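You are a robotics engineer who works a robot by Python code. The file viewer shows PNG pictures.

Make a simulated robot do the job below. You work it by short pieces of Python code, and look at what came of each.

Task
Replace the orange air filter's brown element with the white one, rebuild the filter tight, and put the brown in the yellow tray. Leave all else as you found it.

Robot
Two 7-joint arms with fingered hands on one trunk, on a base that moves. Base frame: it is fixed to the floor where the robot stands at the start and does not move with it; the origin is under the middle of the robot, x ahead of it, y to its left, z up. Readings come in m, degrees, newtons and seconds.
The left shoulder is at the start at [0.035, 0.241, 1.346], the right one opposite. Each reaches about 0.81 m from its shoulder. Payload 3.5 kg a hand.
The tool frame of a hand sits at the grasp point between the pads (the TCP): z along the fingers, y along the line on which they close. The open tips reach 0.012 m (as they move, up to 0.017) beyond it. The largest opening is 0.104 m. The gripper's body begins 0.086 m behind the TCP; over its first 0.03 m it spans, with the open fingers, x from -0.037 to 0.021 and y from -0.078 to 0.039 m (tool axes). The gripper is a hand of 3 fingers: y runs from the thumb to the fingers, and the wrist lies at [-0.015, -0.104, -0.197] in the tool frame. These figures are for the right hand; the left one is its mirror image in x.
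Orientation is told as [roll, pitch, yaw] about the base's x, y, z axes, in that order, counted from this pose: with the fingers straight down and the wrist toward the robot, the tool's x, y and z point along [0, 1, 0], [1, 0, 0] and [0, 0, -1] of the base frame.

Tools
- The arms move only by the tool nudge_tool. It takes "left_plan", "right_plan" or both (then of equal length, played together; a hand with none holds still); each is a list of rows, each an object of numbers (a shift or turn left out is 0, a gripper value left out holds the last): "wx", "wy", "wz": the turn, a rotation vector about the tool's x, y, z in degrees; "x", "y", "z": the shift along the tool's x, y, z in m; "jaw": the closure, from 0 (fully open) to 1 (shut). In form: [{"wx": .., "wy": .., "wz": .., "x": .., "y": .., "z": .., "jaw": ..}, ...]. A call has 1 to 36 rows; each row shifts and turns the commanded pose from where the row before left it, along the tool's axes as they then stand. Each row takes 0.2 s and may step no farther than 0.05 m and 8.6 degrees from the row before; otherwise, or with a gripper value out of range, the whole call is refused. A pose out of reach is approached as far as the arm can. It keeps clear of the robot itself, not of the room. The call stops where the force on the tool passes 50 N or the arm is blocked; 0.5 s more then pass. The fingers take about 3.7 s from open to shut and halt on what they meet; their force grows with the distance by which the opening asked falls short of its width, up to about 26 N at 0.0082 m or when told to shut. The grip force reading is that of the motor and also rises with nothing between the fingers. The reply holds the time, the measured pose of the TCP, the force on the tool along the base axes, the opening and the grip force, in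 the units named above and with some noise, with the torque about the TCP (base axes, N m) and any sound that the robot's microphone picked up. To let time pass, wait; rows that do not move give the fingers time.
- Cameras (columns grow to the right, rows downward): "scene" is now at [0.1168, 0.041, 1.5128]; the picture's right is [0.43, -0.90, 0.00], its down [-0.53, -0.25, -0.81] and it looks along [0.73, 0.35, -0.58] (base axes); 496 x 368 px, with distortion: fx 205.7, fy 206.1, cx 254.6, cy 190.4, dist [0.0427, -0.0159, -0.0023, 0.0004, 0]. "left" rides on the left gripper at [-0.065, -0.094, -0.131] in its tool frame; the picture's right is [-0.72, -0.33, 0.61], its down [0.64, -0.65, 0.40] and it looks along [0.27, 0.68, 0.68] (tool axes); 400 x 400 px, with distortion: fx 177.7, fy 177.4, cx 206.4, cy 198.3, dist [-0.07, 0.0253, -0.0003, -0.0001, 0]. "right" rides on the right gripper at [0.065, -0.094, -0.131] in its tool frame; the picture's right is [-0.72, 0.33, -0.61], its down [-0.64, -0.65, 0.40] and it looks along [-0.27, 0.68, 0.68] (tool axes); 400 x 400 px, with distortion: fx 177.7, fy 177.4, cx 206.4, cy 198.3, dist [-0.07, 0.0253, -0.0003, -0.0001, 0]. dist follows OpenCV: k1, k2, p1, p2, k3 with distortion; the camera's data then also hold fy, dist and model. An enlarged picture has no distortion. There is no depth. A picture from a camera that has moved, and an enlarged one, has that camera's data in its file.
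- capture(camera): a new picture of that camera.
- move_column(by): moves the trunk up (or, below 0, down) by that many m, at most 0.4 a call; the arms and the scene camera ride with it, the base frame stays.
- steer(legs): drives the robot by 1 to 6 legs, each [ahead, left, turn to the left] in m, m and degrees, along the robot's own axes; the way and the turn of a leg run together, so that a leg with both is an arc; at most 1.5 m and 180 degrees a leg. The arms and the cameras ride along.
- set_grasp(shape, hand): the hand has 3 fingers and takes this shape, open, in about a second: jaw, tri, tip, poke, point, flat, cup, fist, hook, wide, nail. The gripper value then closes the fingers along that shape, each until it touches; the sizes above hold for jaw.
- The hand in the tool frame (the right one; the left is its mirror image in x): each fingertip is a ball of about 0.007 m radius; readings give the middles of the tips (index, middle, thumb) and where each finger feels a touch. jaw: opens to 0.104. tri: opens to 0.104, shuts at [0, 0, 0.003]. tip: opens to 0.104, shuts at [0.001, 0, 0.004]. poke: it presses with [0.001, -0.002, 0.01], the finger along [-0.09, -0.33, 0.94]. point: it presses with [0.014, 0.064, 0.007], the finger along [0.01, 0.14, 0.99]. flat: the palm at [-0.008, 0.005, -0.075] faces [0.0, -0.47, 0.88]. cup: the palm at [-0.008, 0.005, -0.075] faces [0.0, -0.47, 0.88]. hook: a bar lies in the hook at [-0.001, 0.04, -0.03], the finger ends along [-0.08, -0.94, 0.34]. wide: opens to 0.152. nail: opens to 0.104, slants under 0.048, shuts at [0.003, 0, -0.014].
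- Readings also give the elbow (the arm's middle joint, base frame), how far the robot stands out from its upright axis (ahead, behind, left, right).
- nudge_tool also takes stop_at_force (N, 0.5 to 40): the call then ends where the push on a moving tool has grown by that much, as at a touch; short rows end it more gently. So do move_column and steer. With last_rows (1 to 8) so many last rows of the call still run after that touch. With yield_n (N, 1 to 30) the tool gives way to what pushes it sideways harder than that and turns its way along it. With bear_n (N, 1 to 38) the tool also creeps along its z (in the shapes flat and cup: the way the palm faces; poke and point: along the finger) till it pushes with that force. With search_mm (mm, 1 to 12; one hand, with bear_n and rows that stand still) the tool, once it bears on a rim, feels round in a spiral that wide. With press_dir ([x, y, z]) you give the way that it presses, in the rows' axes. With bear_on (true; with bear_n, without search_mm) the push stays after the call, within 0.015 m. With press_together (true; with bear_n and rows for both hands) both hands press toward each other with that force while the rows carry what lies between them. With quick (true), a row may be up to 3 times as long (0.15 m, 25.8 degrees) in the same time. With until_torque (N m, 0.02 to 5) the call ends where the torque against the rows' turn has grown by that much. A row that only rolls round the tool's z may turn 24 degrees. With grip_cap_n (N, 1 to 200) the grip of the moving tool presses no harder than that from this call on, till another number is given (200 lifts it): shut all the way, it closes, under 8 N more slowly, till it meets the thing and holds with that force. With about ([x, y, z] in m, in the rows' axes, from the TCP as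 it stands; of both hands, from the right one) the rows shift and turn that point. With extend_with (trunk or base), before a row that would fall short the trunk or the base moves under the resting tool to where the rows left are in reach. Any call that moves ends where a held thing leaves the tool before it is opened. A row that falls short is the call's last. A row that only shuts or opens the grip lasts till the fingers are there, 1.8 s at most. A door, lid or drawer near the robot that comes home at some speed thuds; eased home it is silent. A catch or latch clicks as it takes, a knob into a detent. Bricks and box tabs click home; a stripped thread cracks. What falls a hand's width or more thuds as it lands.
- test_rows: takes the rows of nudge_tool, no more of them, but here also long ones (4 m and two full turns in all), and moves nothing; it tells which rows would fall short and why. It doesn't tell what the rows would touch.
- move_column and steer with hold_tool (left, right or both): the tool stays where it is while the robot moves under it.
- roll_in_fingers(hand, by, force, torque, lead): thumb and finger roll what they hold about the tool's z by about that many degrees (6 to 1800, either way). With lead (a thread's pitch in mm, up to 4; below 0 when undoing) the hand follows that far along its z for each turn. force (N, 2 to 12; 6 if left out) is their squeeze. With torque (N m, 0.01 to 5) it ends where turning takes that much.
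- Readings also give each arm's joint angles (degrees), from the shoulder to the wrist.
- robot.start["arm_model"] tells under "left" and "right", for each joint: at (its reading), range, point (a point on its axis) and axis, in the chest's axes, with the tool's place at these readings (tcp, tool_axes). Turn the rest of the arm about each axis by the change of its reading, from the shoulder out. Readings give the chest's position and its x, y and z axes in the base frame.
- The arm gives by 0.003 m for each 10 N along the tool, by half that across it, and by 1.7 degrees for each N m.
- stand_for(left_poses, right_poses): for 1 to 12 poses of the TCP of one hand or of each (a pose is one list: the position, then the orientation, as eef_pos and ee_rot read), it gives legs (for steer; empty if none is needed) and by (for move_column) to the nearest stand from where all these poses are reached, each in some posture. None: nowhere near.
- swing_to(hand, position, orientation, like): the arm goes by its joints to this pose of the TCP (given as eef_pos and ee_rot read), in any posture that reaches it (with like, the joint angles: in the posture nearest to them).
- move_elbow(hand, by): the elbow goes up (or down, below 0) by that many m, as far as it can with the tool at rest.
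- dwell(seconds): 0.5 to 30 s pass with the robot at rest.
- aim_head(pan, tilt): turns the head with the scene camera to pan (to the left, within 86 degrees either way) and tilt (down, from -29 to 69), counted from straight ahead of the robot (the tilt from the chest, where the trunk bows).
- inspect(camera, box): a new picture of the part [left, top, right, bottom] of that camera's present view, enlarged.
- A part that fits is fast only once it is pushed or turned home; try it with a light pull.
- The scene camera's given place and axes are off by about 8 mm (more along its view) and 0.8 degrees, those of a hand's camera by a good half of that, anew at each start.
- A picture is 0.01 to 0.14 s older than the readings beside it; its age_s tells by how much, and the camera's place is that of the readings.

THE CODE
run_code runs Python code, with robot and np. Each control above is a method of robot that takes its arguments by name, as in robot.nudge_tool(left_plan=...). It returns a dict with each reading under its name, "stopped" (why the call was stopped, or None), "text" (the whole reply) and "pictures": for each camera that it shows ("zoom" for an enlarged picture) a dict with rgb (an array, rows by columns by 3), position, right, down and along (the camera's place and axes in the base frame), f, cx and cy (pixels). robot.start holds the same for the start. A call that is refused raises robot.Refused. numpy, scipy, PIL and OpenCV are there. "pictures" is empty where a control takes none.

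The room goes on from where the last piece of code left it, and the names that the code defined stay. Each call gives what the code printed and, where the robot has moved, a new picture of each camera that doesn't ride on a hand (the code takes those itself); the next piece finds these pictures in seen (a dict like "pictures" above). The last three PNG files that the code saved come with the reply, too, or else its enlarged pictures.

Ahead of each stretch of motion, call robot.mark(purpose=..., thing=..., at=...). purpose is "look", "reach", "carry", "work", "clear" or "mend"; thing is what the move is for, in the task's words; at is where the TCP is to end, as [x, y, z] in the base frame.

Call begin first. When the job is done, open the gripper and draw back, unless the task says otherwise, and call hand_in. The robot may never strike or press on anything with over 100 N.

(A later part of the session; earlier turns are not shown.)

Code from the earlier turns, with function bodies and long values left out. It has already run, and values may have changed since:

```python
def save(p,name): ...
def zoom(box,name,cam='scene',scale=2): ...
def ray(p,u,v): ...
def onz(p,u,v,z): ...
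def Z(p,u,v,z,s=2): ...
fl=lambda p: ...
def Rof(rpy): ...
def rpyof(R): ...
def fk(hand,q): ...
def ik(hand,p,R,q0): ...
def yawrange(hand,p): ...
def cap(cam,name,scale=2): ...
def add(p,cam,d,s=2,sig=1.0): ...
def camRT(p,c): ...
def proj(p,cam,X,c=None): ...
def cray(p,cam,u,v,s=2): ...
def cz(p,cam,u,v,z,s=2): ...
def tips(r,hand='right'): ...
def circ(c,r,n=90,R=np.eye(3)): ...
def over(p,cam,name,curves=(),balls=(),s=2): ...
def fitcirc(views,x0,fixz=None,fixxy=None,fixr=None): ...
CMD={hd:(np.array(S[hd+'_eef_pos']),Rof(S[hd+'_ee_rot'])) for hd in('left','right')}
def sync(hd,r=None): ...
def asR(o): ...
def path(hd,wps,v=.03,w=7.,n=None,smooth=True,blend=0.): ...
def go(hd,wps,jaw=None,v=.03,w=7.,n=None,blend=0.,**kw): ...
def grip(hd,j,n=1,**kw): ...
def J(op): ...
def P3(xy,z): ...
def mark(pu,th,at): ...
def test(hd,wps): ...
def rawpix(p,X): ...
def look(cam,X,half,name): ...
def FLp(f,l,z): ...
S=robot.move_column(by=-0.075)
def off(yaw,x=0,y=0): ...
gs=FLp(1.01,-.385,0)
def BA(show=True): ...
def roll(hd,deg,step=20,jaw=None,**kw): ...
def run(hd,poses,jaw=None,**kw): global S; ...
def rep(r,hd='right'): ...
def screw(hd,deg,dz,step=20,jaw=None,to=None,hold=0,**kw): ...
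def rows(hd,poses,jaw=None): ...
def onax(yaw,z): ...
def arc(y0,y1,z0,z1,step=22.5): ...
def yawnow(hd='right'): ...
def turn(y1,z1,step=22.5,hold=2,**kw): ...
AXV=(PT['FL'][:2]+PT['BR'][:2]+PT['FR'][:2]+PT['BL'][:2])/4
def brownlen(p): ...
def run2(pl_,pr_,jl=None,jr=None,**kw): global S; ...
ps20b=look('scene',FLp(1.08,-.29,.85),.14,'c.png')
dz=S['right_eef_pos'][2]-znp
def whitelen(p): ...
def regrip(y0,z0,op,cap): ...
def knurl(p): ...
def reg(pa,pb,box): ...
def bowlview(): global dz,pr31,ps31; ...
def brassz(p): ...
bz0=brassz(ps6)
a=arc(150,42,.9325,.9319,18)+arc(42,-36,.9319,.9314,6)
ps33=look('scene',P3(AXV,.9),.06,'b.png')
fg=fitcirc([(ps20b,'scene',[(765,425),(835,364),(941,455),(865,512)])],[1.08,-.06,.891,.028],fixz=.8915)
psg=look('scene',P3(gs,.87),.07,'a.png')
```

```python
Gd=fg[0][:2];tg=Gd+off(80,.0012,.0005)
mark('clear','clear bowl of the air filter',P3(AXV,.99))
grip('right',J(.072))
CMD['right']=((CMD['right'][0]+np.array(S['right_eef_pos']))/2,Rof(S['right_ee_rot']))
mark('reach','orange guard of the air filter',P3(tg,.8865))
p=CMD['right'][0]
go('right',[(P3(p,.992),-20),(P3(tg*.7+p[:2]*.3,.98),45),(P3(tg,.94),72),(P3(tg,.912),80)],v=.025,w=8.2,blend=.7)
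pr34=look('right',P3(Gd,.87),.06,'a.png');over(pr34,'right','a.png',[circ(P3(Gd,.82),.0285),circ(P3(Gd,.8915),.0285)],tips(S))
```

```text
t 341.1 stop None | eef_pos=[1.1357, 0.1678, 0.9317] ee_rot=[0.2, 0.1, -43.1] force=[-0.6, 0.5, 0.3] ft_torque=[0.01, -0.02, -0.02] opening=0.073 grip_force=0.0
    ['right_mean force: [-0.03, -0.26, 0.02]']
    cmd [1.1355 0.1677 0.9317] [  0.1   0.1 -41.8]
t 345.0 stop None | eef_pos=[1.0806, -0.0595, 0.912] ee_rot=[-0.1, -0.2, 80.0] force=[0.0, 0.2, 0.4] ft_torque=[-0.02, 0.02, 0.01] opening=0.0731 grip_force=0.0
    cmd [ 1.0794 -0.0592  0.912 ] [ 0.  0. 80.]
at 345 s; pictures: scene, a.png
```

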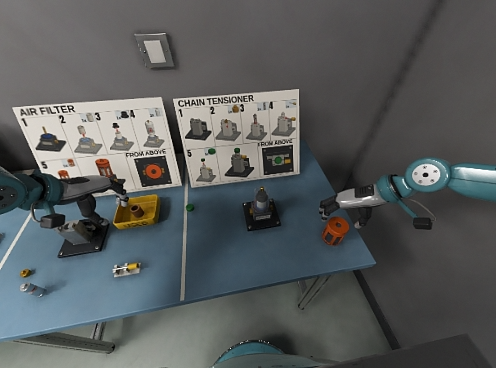

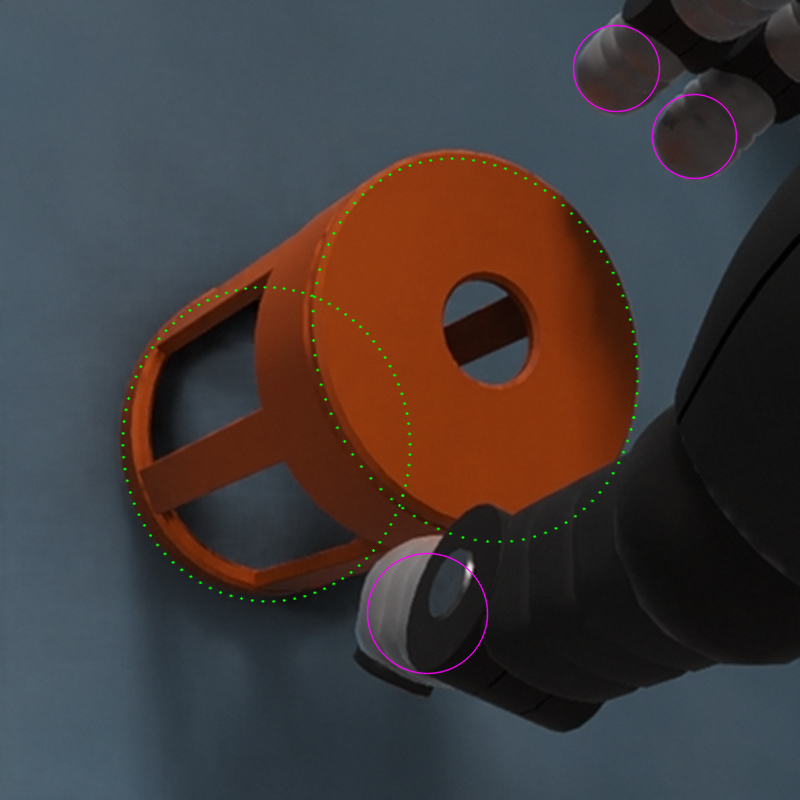

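```python
CMD['right']=(CMD['right'][0]+[.0008,-.0005,0],CMD['right'][1])
go('right',[(P3(tg,.8865),80)],v=.011)
grip('right',1,grip_cap_n=14);zgp=S['right_eef_pos'][2]
if .043<S['right_opening']<.057:
    mark('carry','orange guard of the air filter',P3(AXV,.9425))
    t=AXV+off(90,.0012,0)
    go('right',[(P3(tg,.96),80),(P3(tg*.6+t*.4,1.046),85),(P3(t,1.048),90),(P3(t,1.021),90)],v=.028,blend=.6)
def guardview():
    global pr35,ps35,dz
    pr35=look('right',P3(AXV,S['right_eef_pos'][2]-.04),.075,'a.png');ps35=look('scene',P3(AXV,S['right_eef_pos'][2]-.06),.07,'b.png')
    dz=S['right_eef_pos'][2]-zgp
    cv=[circ(P3(AXV,.82+dz),.0285,50),circ(P3(AXV,.8915+dz),.0285,50),circ(P3(AXV,.8752),.0255,40)]
    over(pr35,'right','a.png',cv);over(ps35,'scene','b.png',cv);print('rim z',.82+dz)
guardview()
```

```text
t 346.2 stop None | eef_pos=[1.0798, -0.0589, 0.8857] ee_rot=[-0.1, -0.1, 80.0] force=[-0.3, -0.4, 0.1] ft_torque=[0.03, -0.01, 0.02] opening=0.0731 grip_force=0.1
    cmd [ 1.0794 -0.0592  0.8865] [ 0.  0. 80.]
t 347.9 stop None | eef_pos=[1.0797, -0.059, 0.8858] ee_rot=[-0.1, -0.1, 80.0] force=[0.2, -0.2, 0.7] ft_torque=[-0.01, 0.01, 0.02] opening=0.0483 grip_force=14.1
    ['right_mean force: [0.01, 0.12, -0.08]', 'right_touch: [[0.0061, 0.0267, 0.0036], [-0.0102, 0.0262, 0.0039], [0.0008, -0.0287, 0.003]]']
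    cmd [ 1.0794 -0.0592  0.8865] [ 0.  0. 80.]
t 351.4 stop None | eef_pos=[1.132, 0.1669, 1.0217] ee_rot=[-0.1, 0.2, 90.1] force=[-0.3, -0.2, -1.3] ft_torque=[-0.02, -0.02, -0.03] opening=0.0482 grip_force=14.3
    ['right_touch: [[0.0053, 0.0272, 0.0034], [-0.0098, 0.0261, 0.0044], [-0.0019, -0.0291, 0.0028]]']
    cmd [1.1325 0.1666 1.021 ] [ 0.  0. 90.]
rim z 0.9559
at 351 s; pictures: scene, a.png, b.png
```

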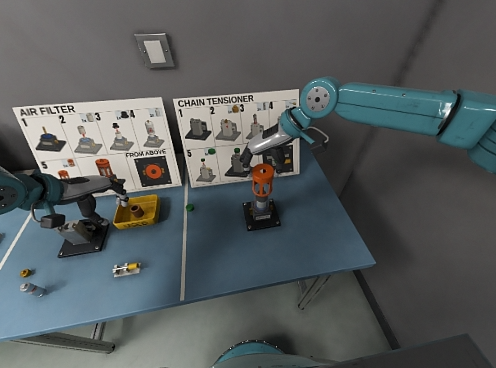

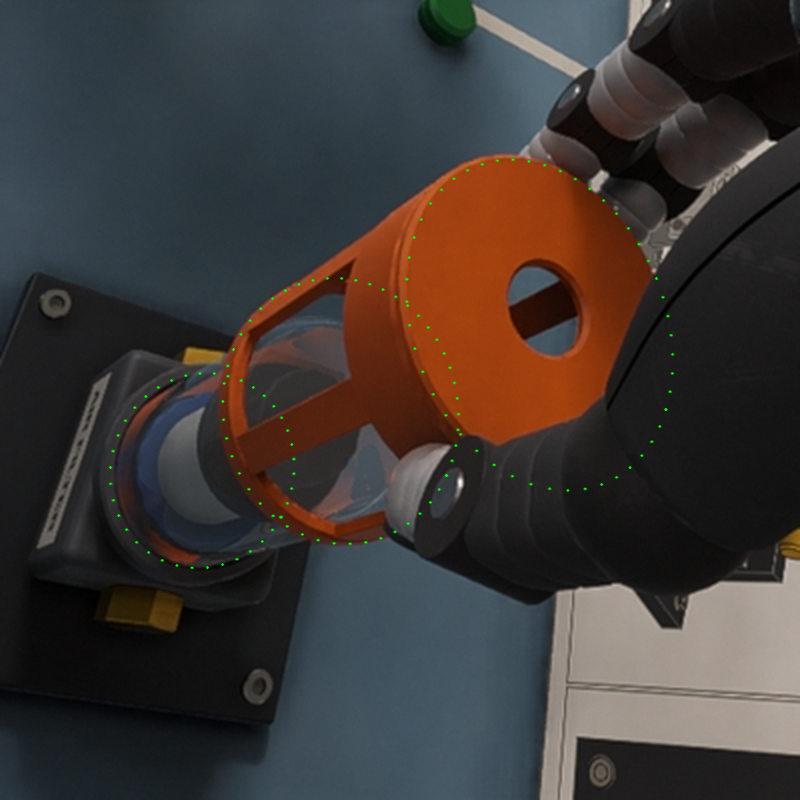

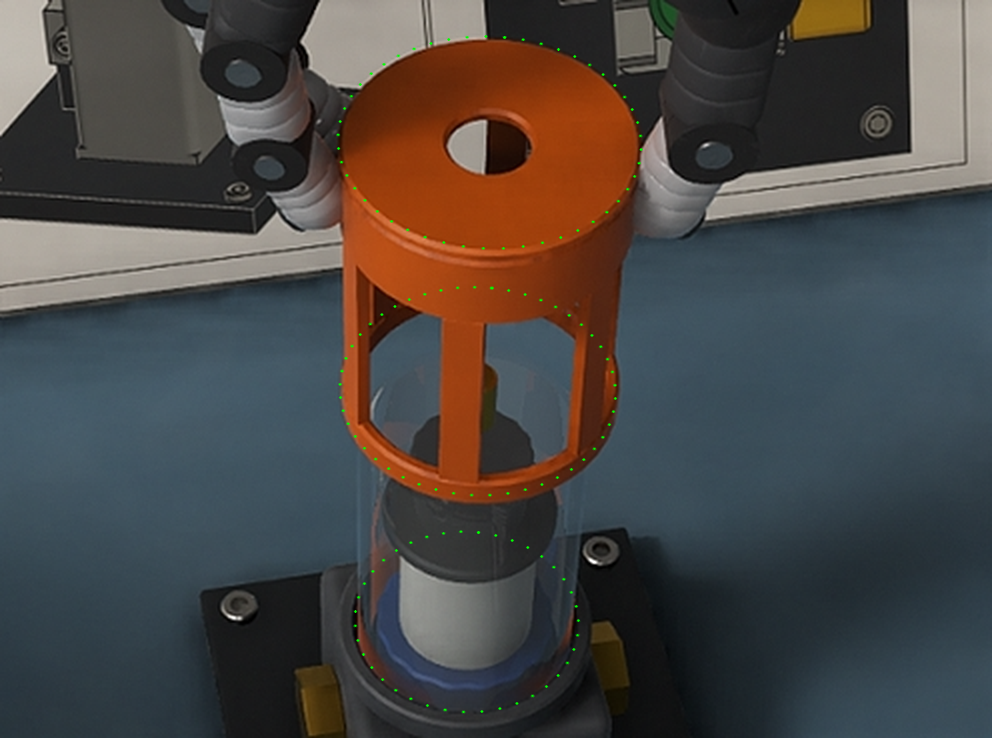

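```python
t=CMD['right'][0][:2]+[.0009,-.0002]
go('right',[(P3(t,1.014),86),(P3(t,1.0),80)],v=.004,stop_at_force=6)
if not S['stopped']:
    go('right',[(P3(t,.951),80)],v=.01)
    go('right',[(P3(t,.935),80)],v=.0025,stop_at_force=5)
guardview()
```

```text
t 353.2 stop None | eef_pos=[1.1323, 0.1665, 0.9993] ee_rot=[0.1, 0.0, 80.4] force=[-0.3, 0.6, -1.3] ft_torque=[0.01, 0.0, -0.03] opening=0.0479 grip_force=14.1
    ['right_touch: [[0.005, 0.0273, 0.0042], [-0.0106, 0.0254, 0.0046], [-0.001, -0.0292, 0.003]]']
    cmd [1.1334 0.1664 1.    ] [ 0.  0. 80.]
t 354.8 stop None | eef_pos=[1.1341, 0.1675, 0.9512] ee_rot=[0.1, -0.1, 80.4] force=[1.4, 0.9, -0.6] ft_torque=[0.01, -0.03, 0.03] opening=0.0477 grip_force=14.3
    ['right_touch: [[0.005, 0.0266, 0.0039], [-0.0102, 0.0255, 0.0035], [-0.0012, -0.029, 0.003]]']
    cmd [1.1334 0.1664 0.951 ] [ 0.  0. 80.]
t 356.7 stop stopped in row 7 (right hand): the force on the tool changed by as much as was asked; the commanded pose now lies on the row's line, as far along as the tool got | eef_pos=[1.1335, 0.1665, 0.9422] ee_rot=[0.0, -0.1, 80.6] force=[2.9, 1.0, 1.6] ft_torque=[0.0, -0.02, 0.0] opening=0.0474 grip_force=14.4
    ['right_touch: [[0.0057, 0.0267, 0.0036], [-0.0104, 0.026, 0.0039], [0.0014, -0.029, 0.0032]]']
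    cmd [1.1334 0.1664 0.9422] [ 0.  0. 80.]
rim z 0.8764
at 357 s; pictures: scene, a.png, b.png
```

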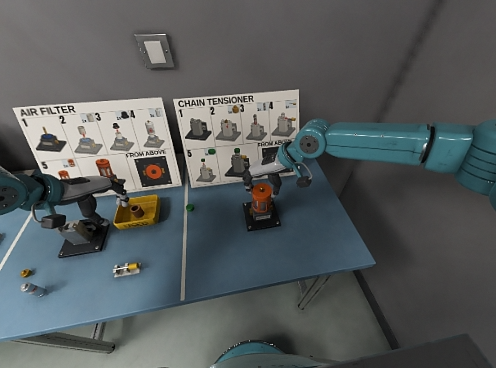

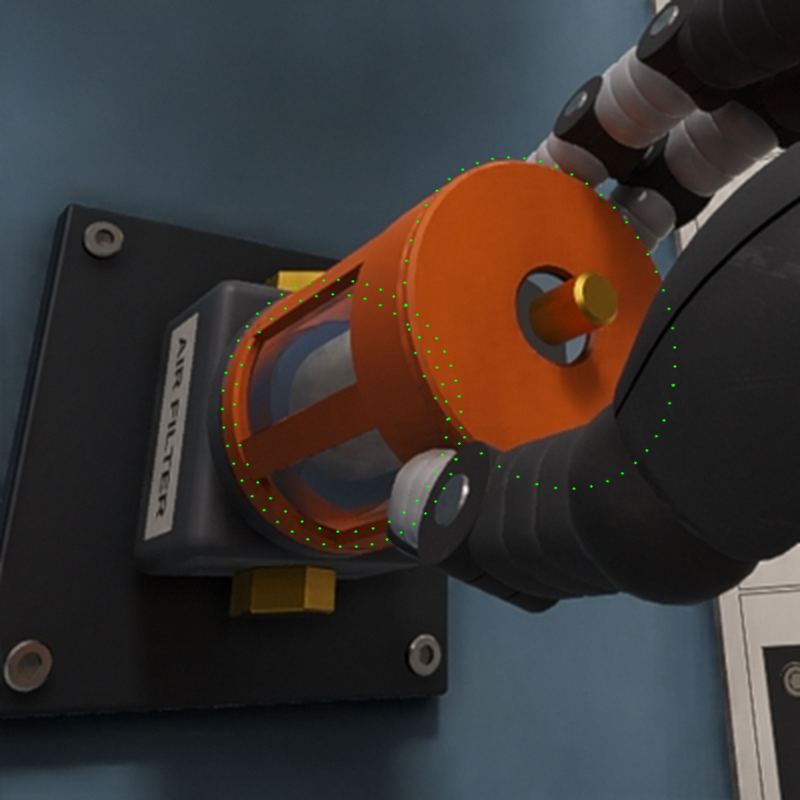

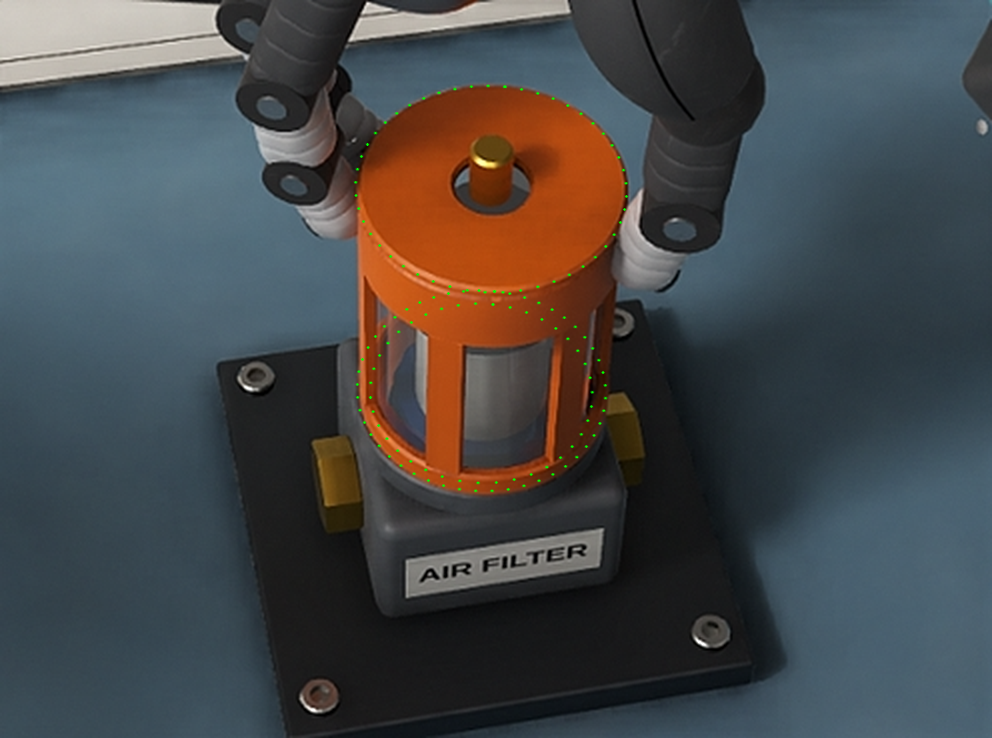

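```python
e=FLp(1.06,-.33,1.03)
mark('clear','orange air filter',e)
grip('right',J(.074))
p=CMD['right'][0]
go('right',[(P3(p,1.005),78),(e,50)],jaw=0,v=.028,blend=.8)
pf=look('scene',P3(AXV,.9),.07,'a.png');pf2=look('scene',FLp(1.13,.2,.85),.22,'b.png');pf3=look('right',P3(AXV,.9),.085,'c.png')
```

```text
t 358.1 stop None | eef_pos=[1.1325, 0.1657, 0.9409] ee_rot=[0.1, 0.1, 80.6] force=[0.4, -0.1, 0.5] ft_torque=[0.01, -0.01, -0.02] opening=0.0745 grip_force=0.0
    ['right_mean force: [1.11, 0.81, 0.7]']
    cmd [1.1334 0.1664 0.9422] [ 0.  0. 80.]
t 360.5 stop None | eef_pos=[1.1103, 0.0075, 1.0299] ee_rot=[0.0, -0.1, 50.2] force=[0.5, 0.1, 0.1] ft_torque=[0.01, -0.02, 0.01] opening=0.0979 grip_force=0.0
    cmd [1.1101 0.0083 1.03  ] [ 0.  0. 50.]
at 362 s; pictures: scene, a.png, b.png, c.png
```

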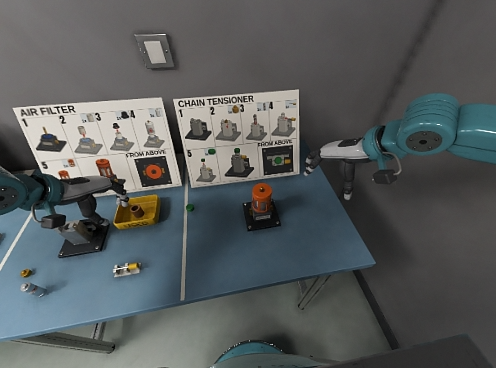

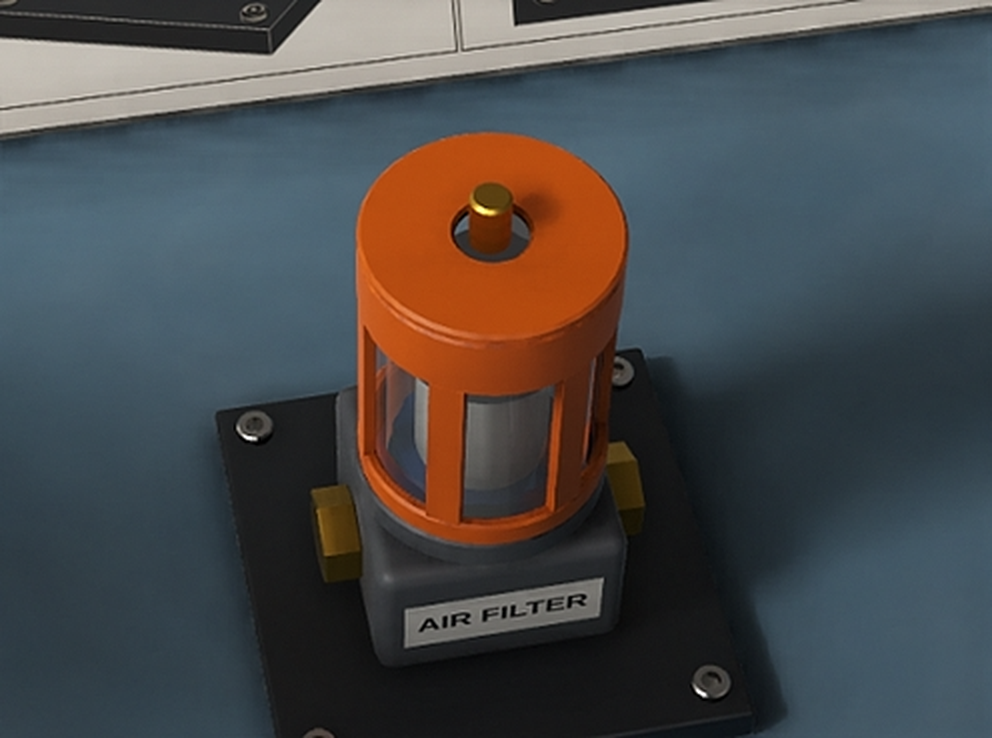

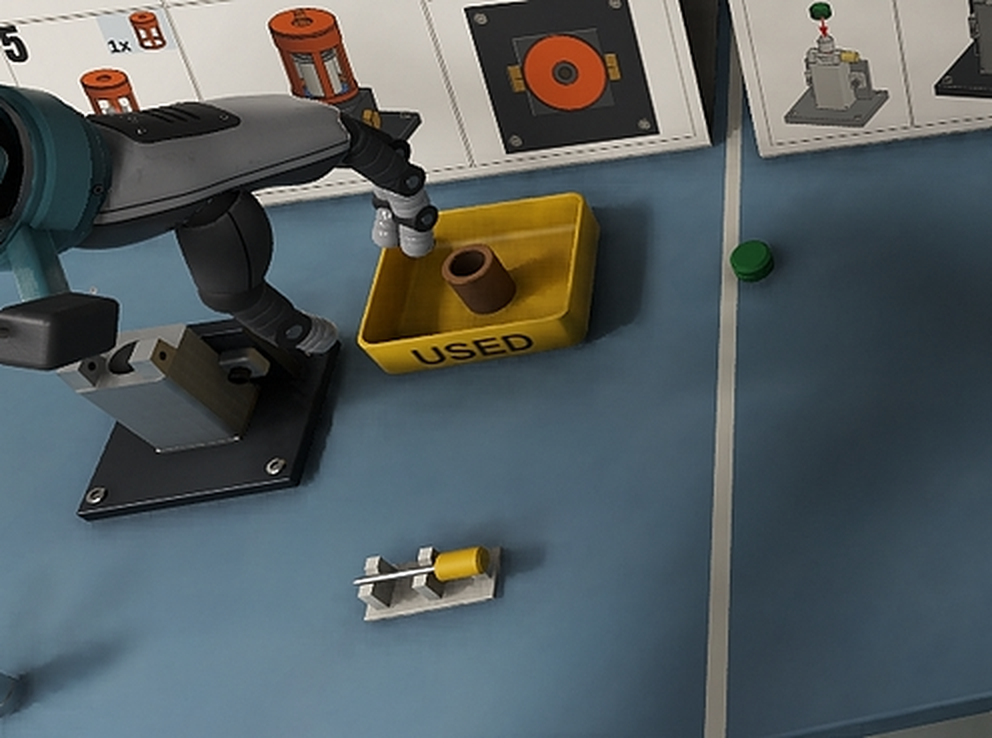

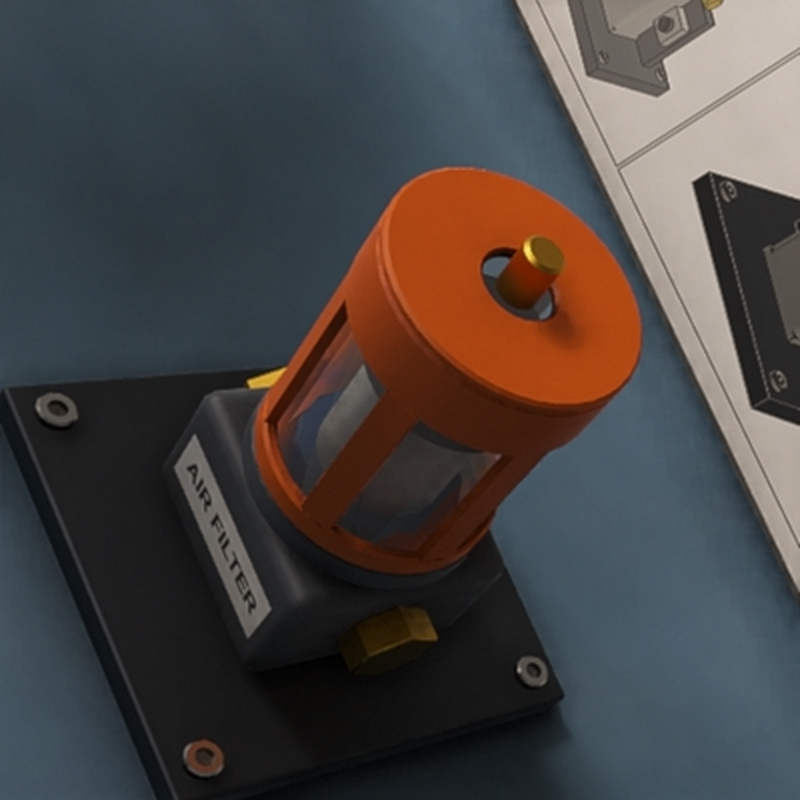

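Request:
hand_in()

```text
Handed in.
```

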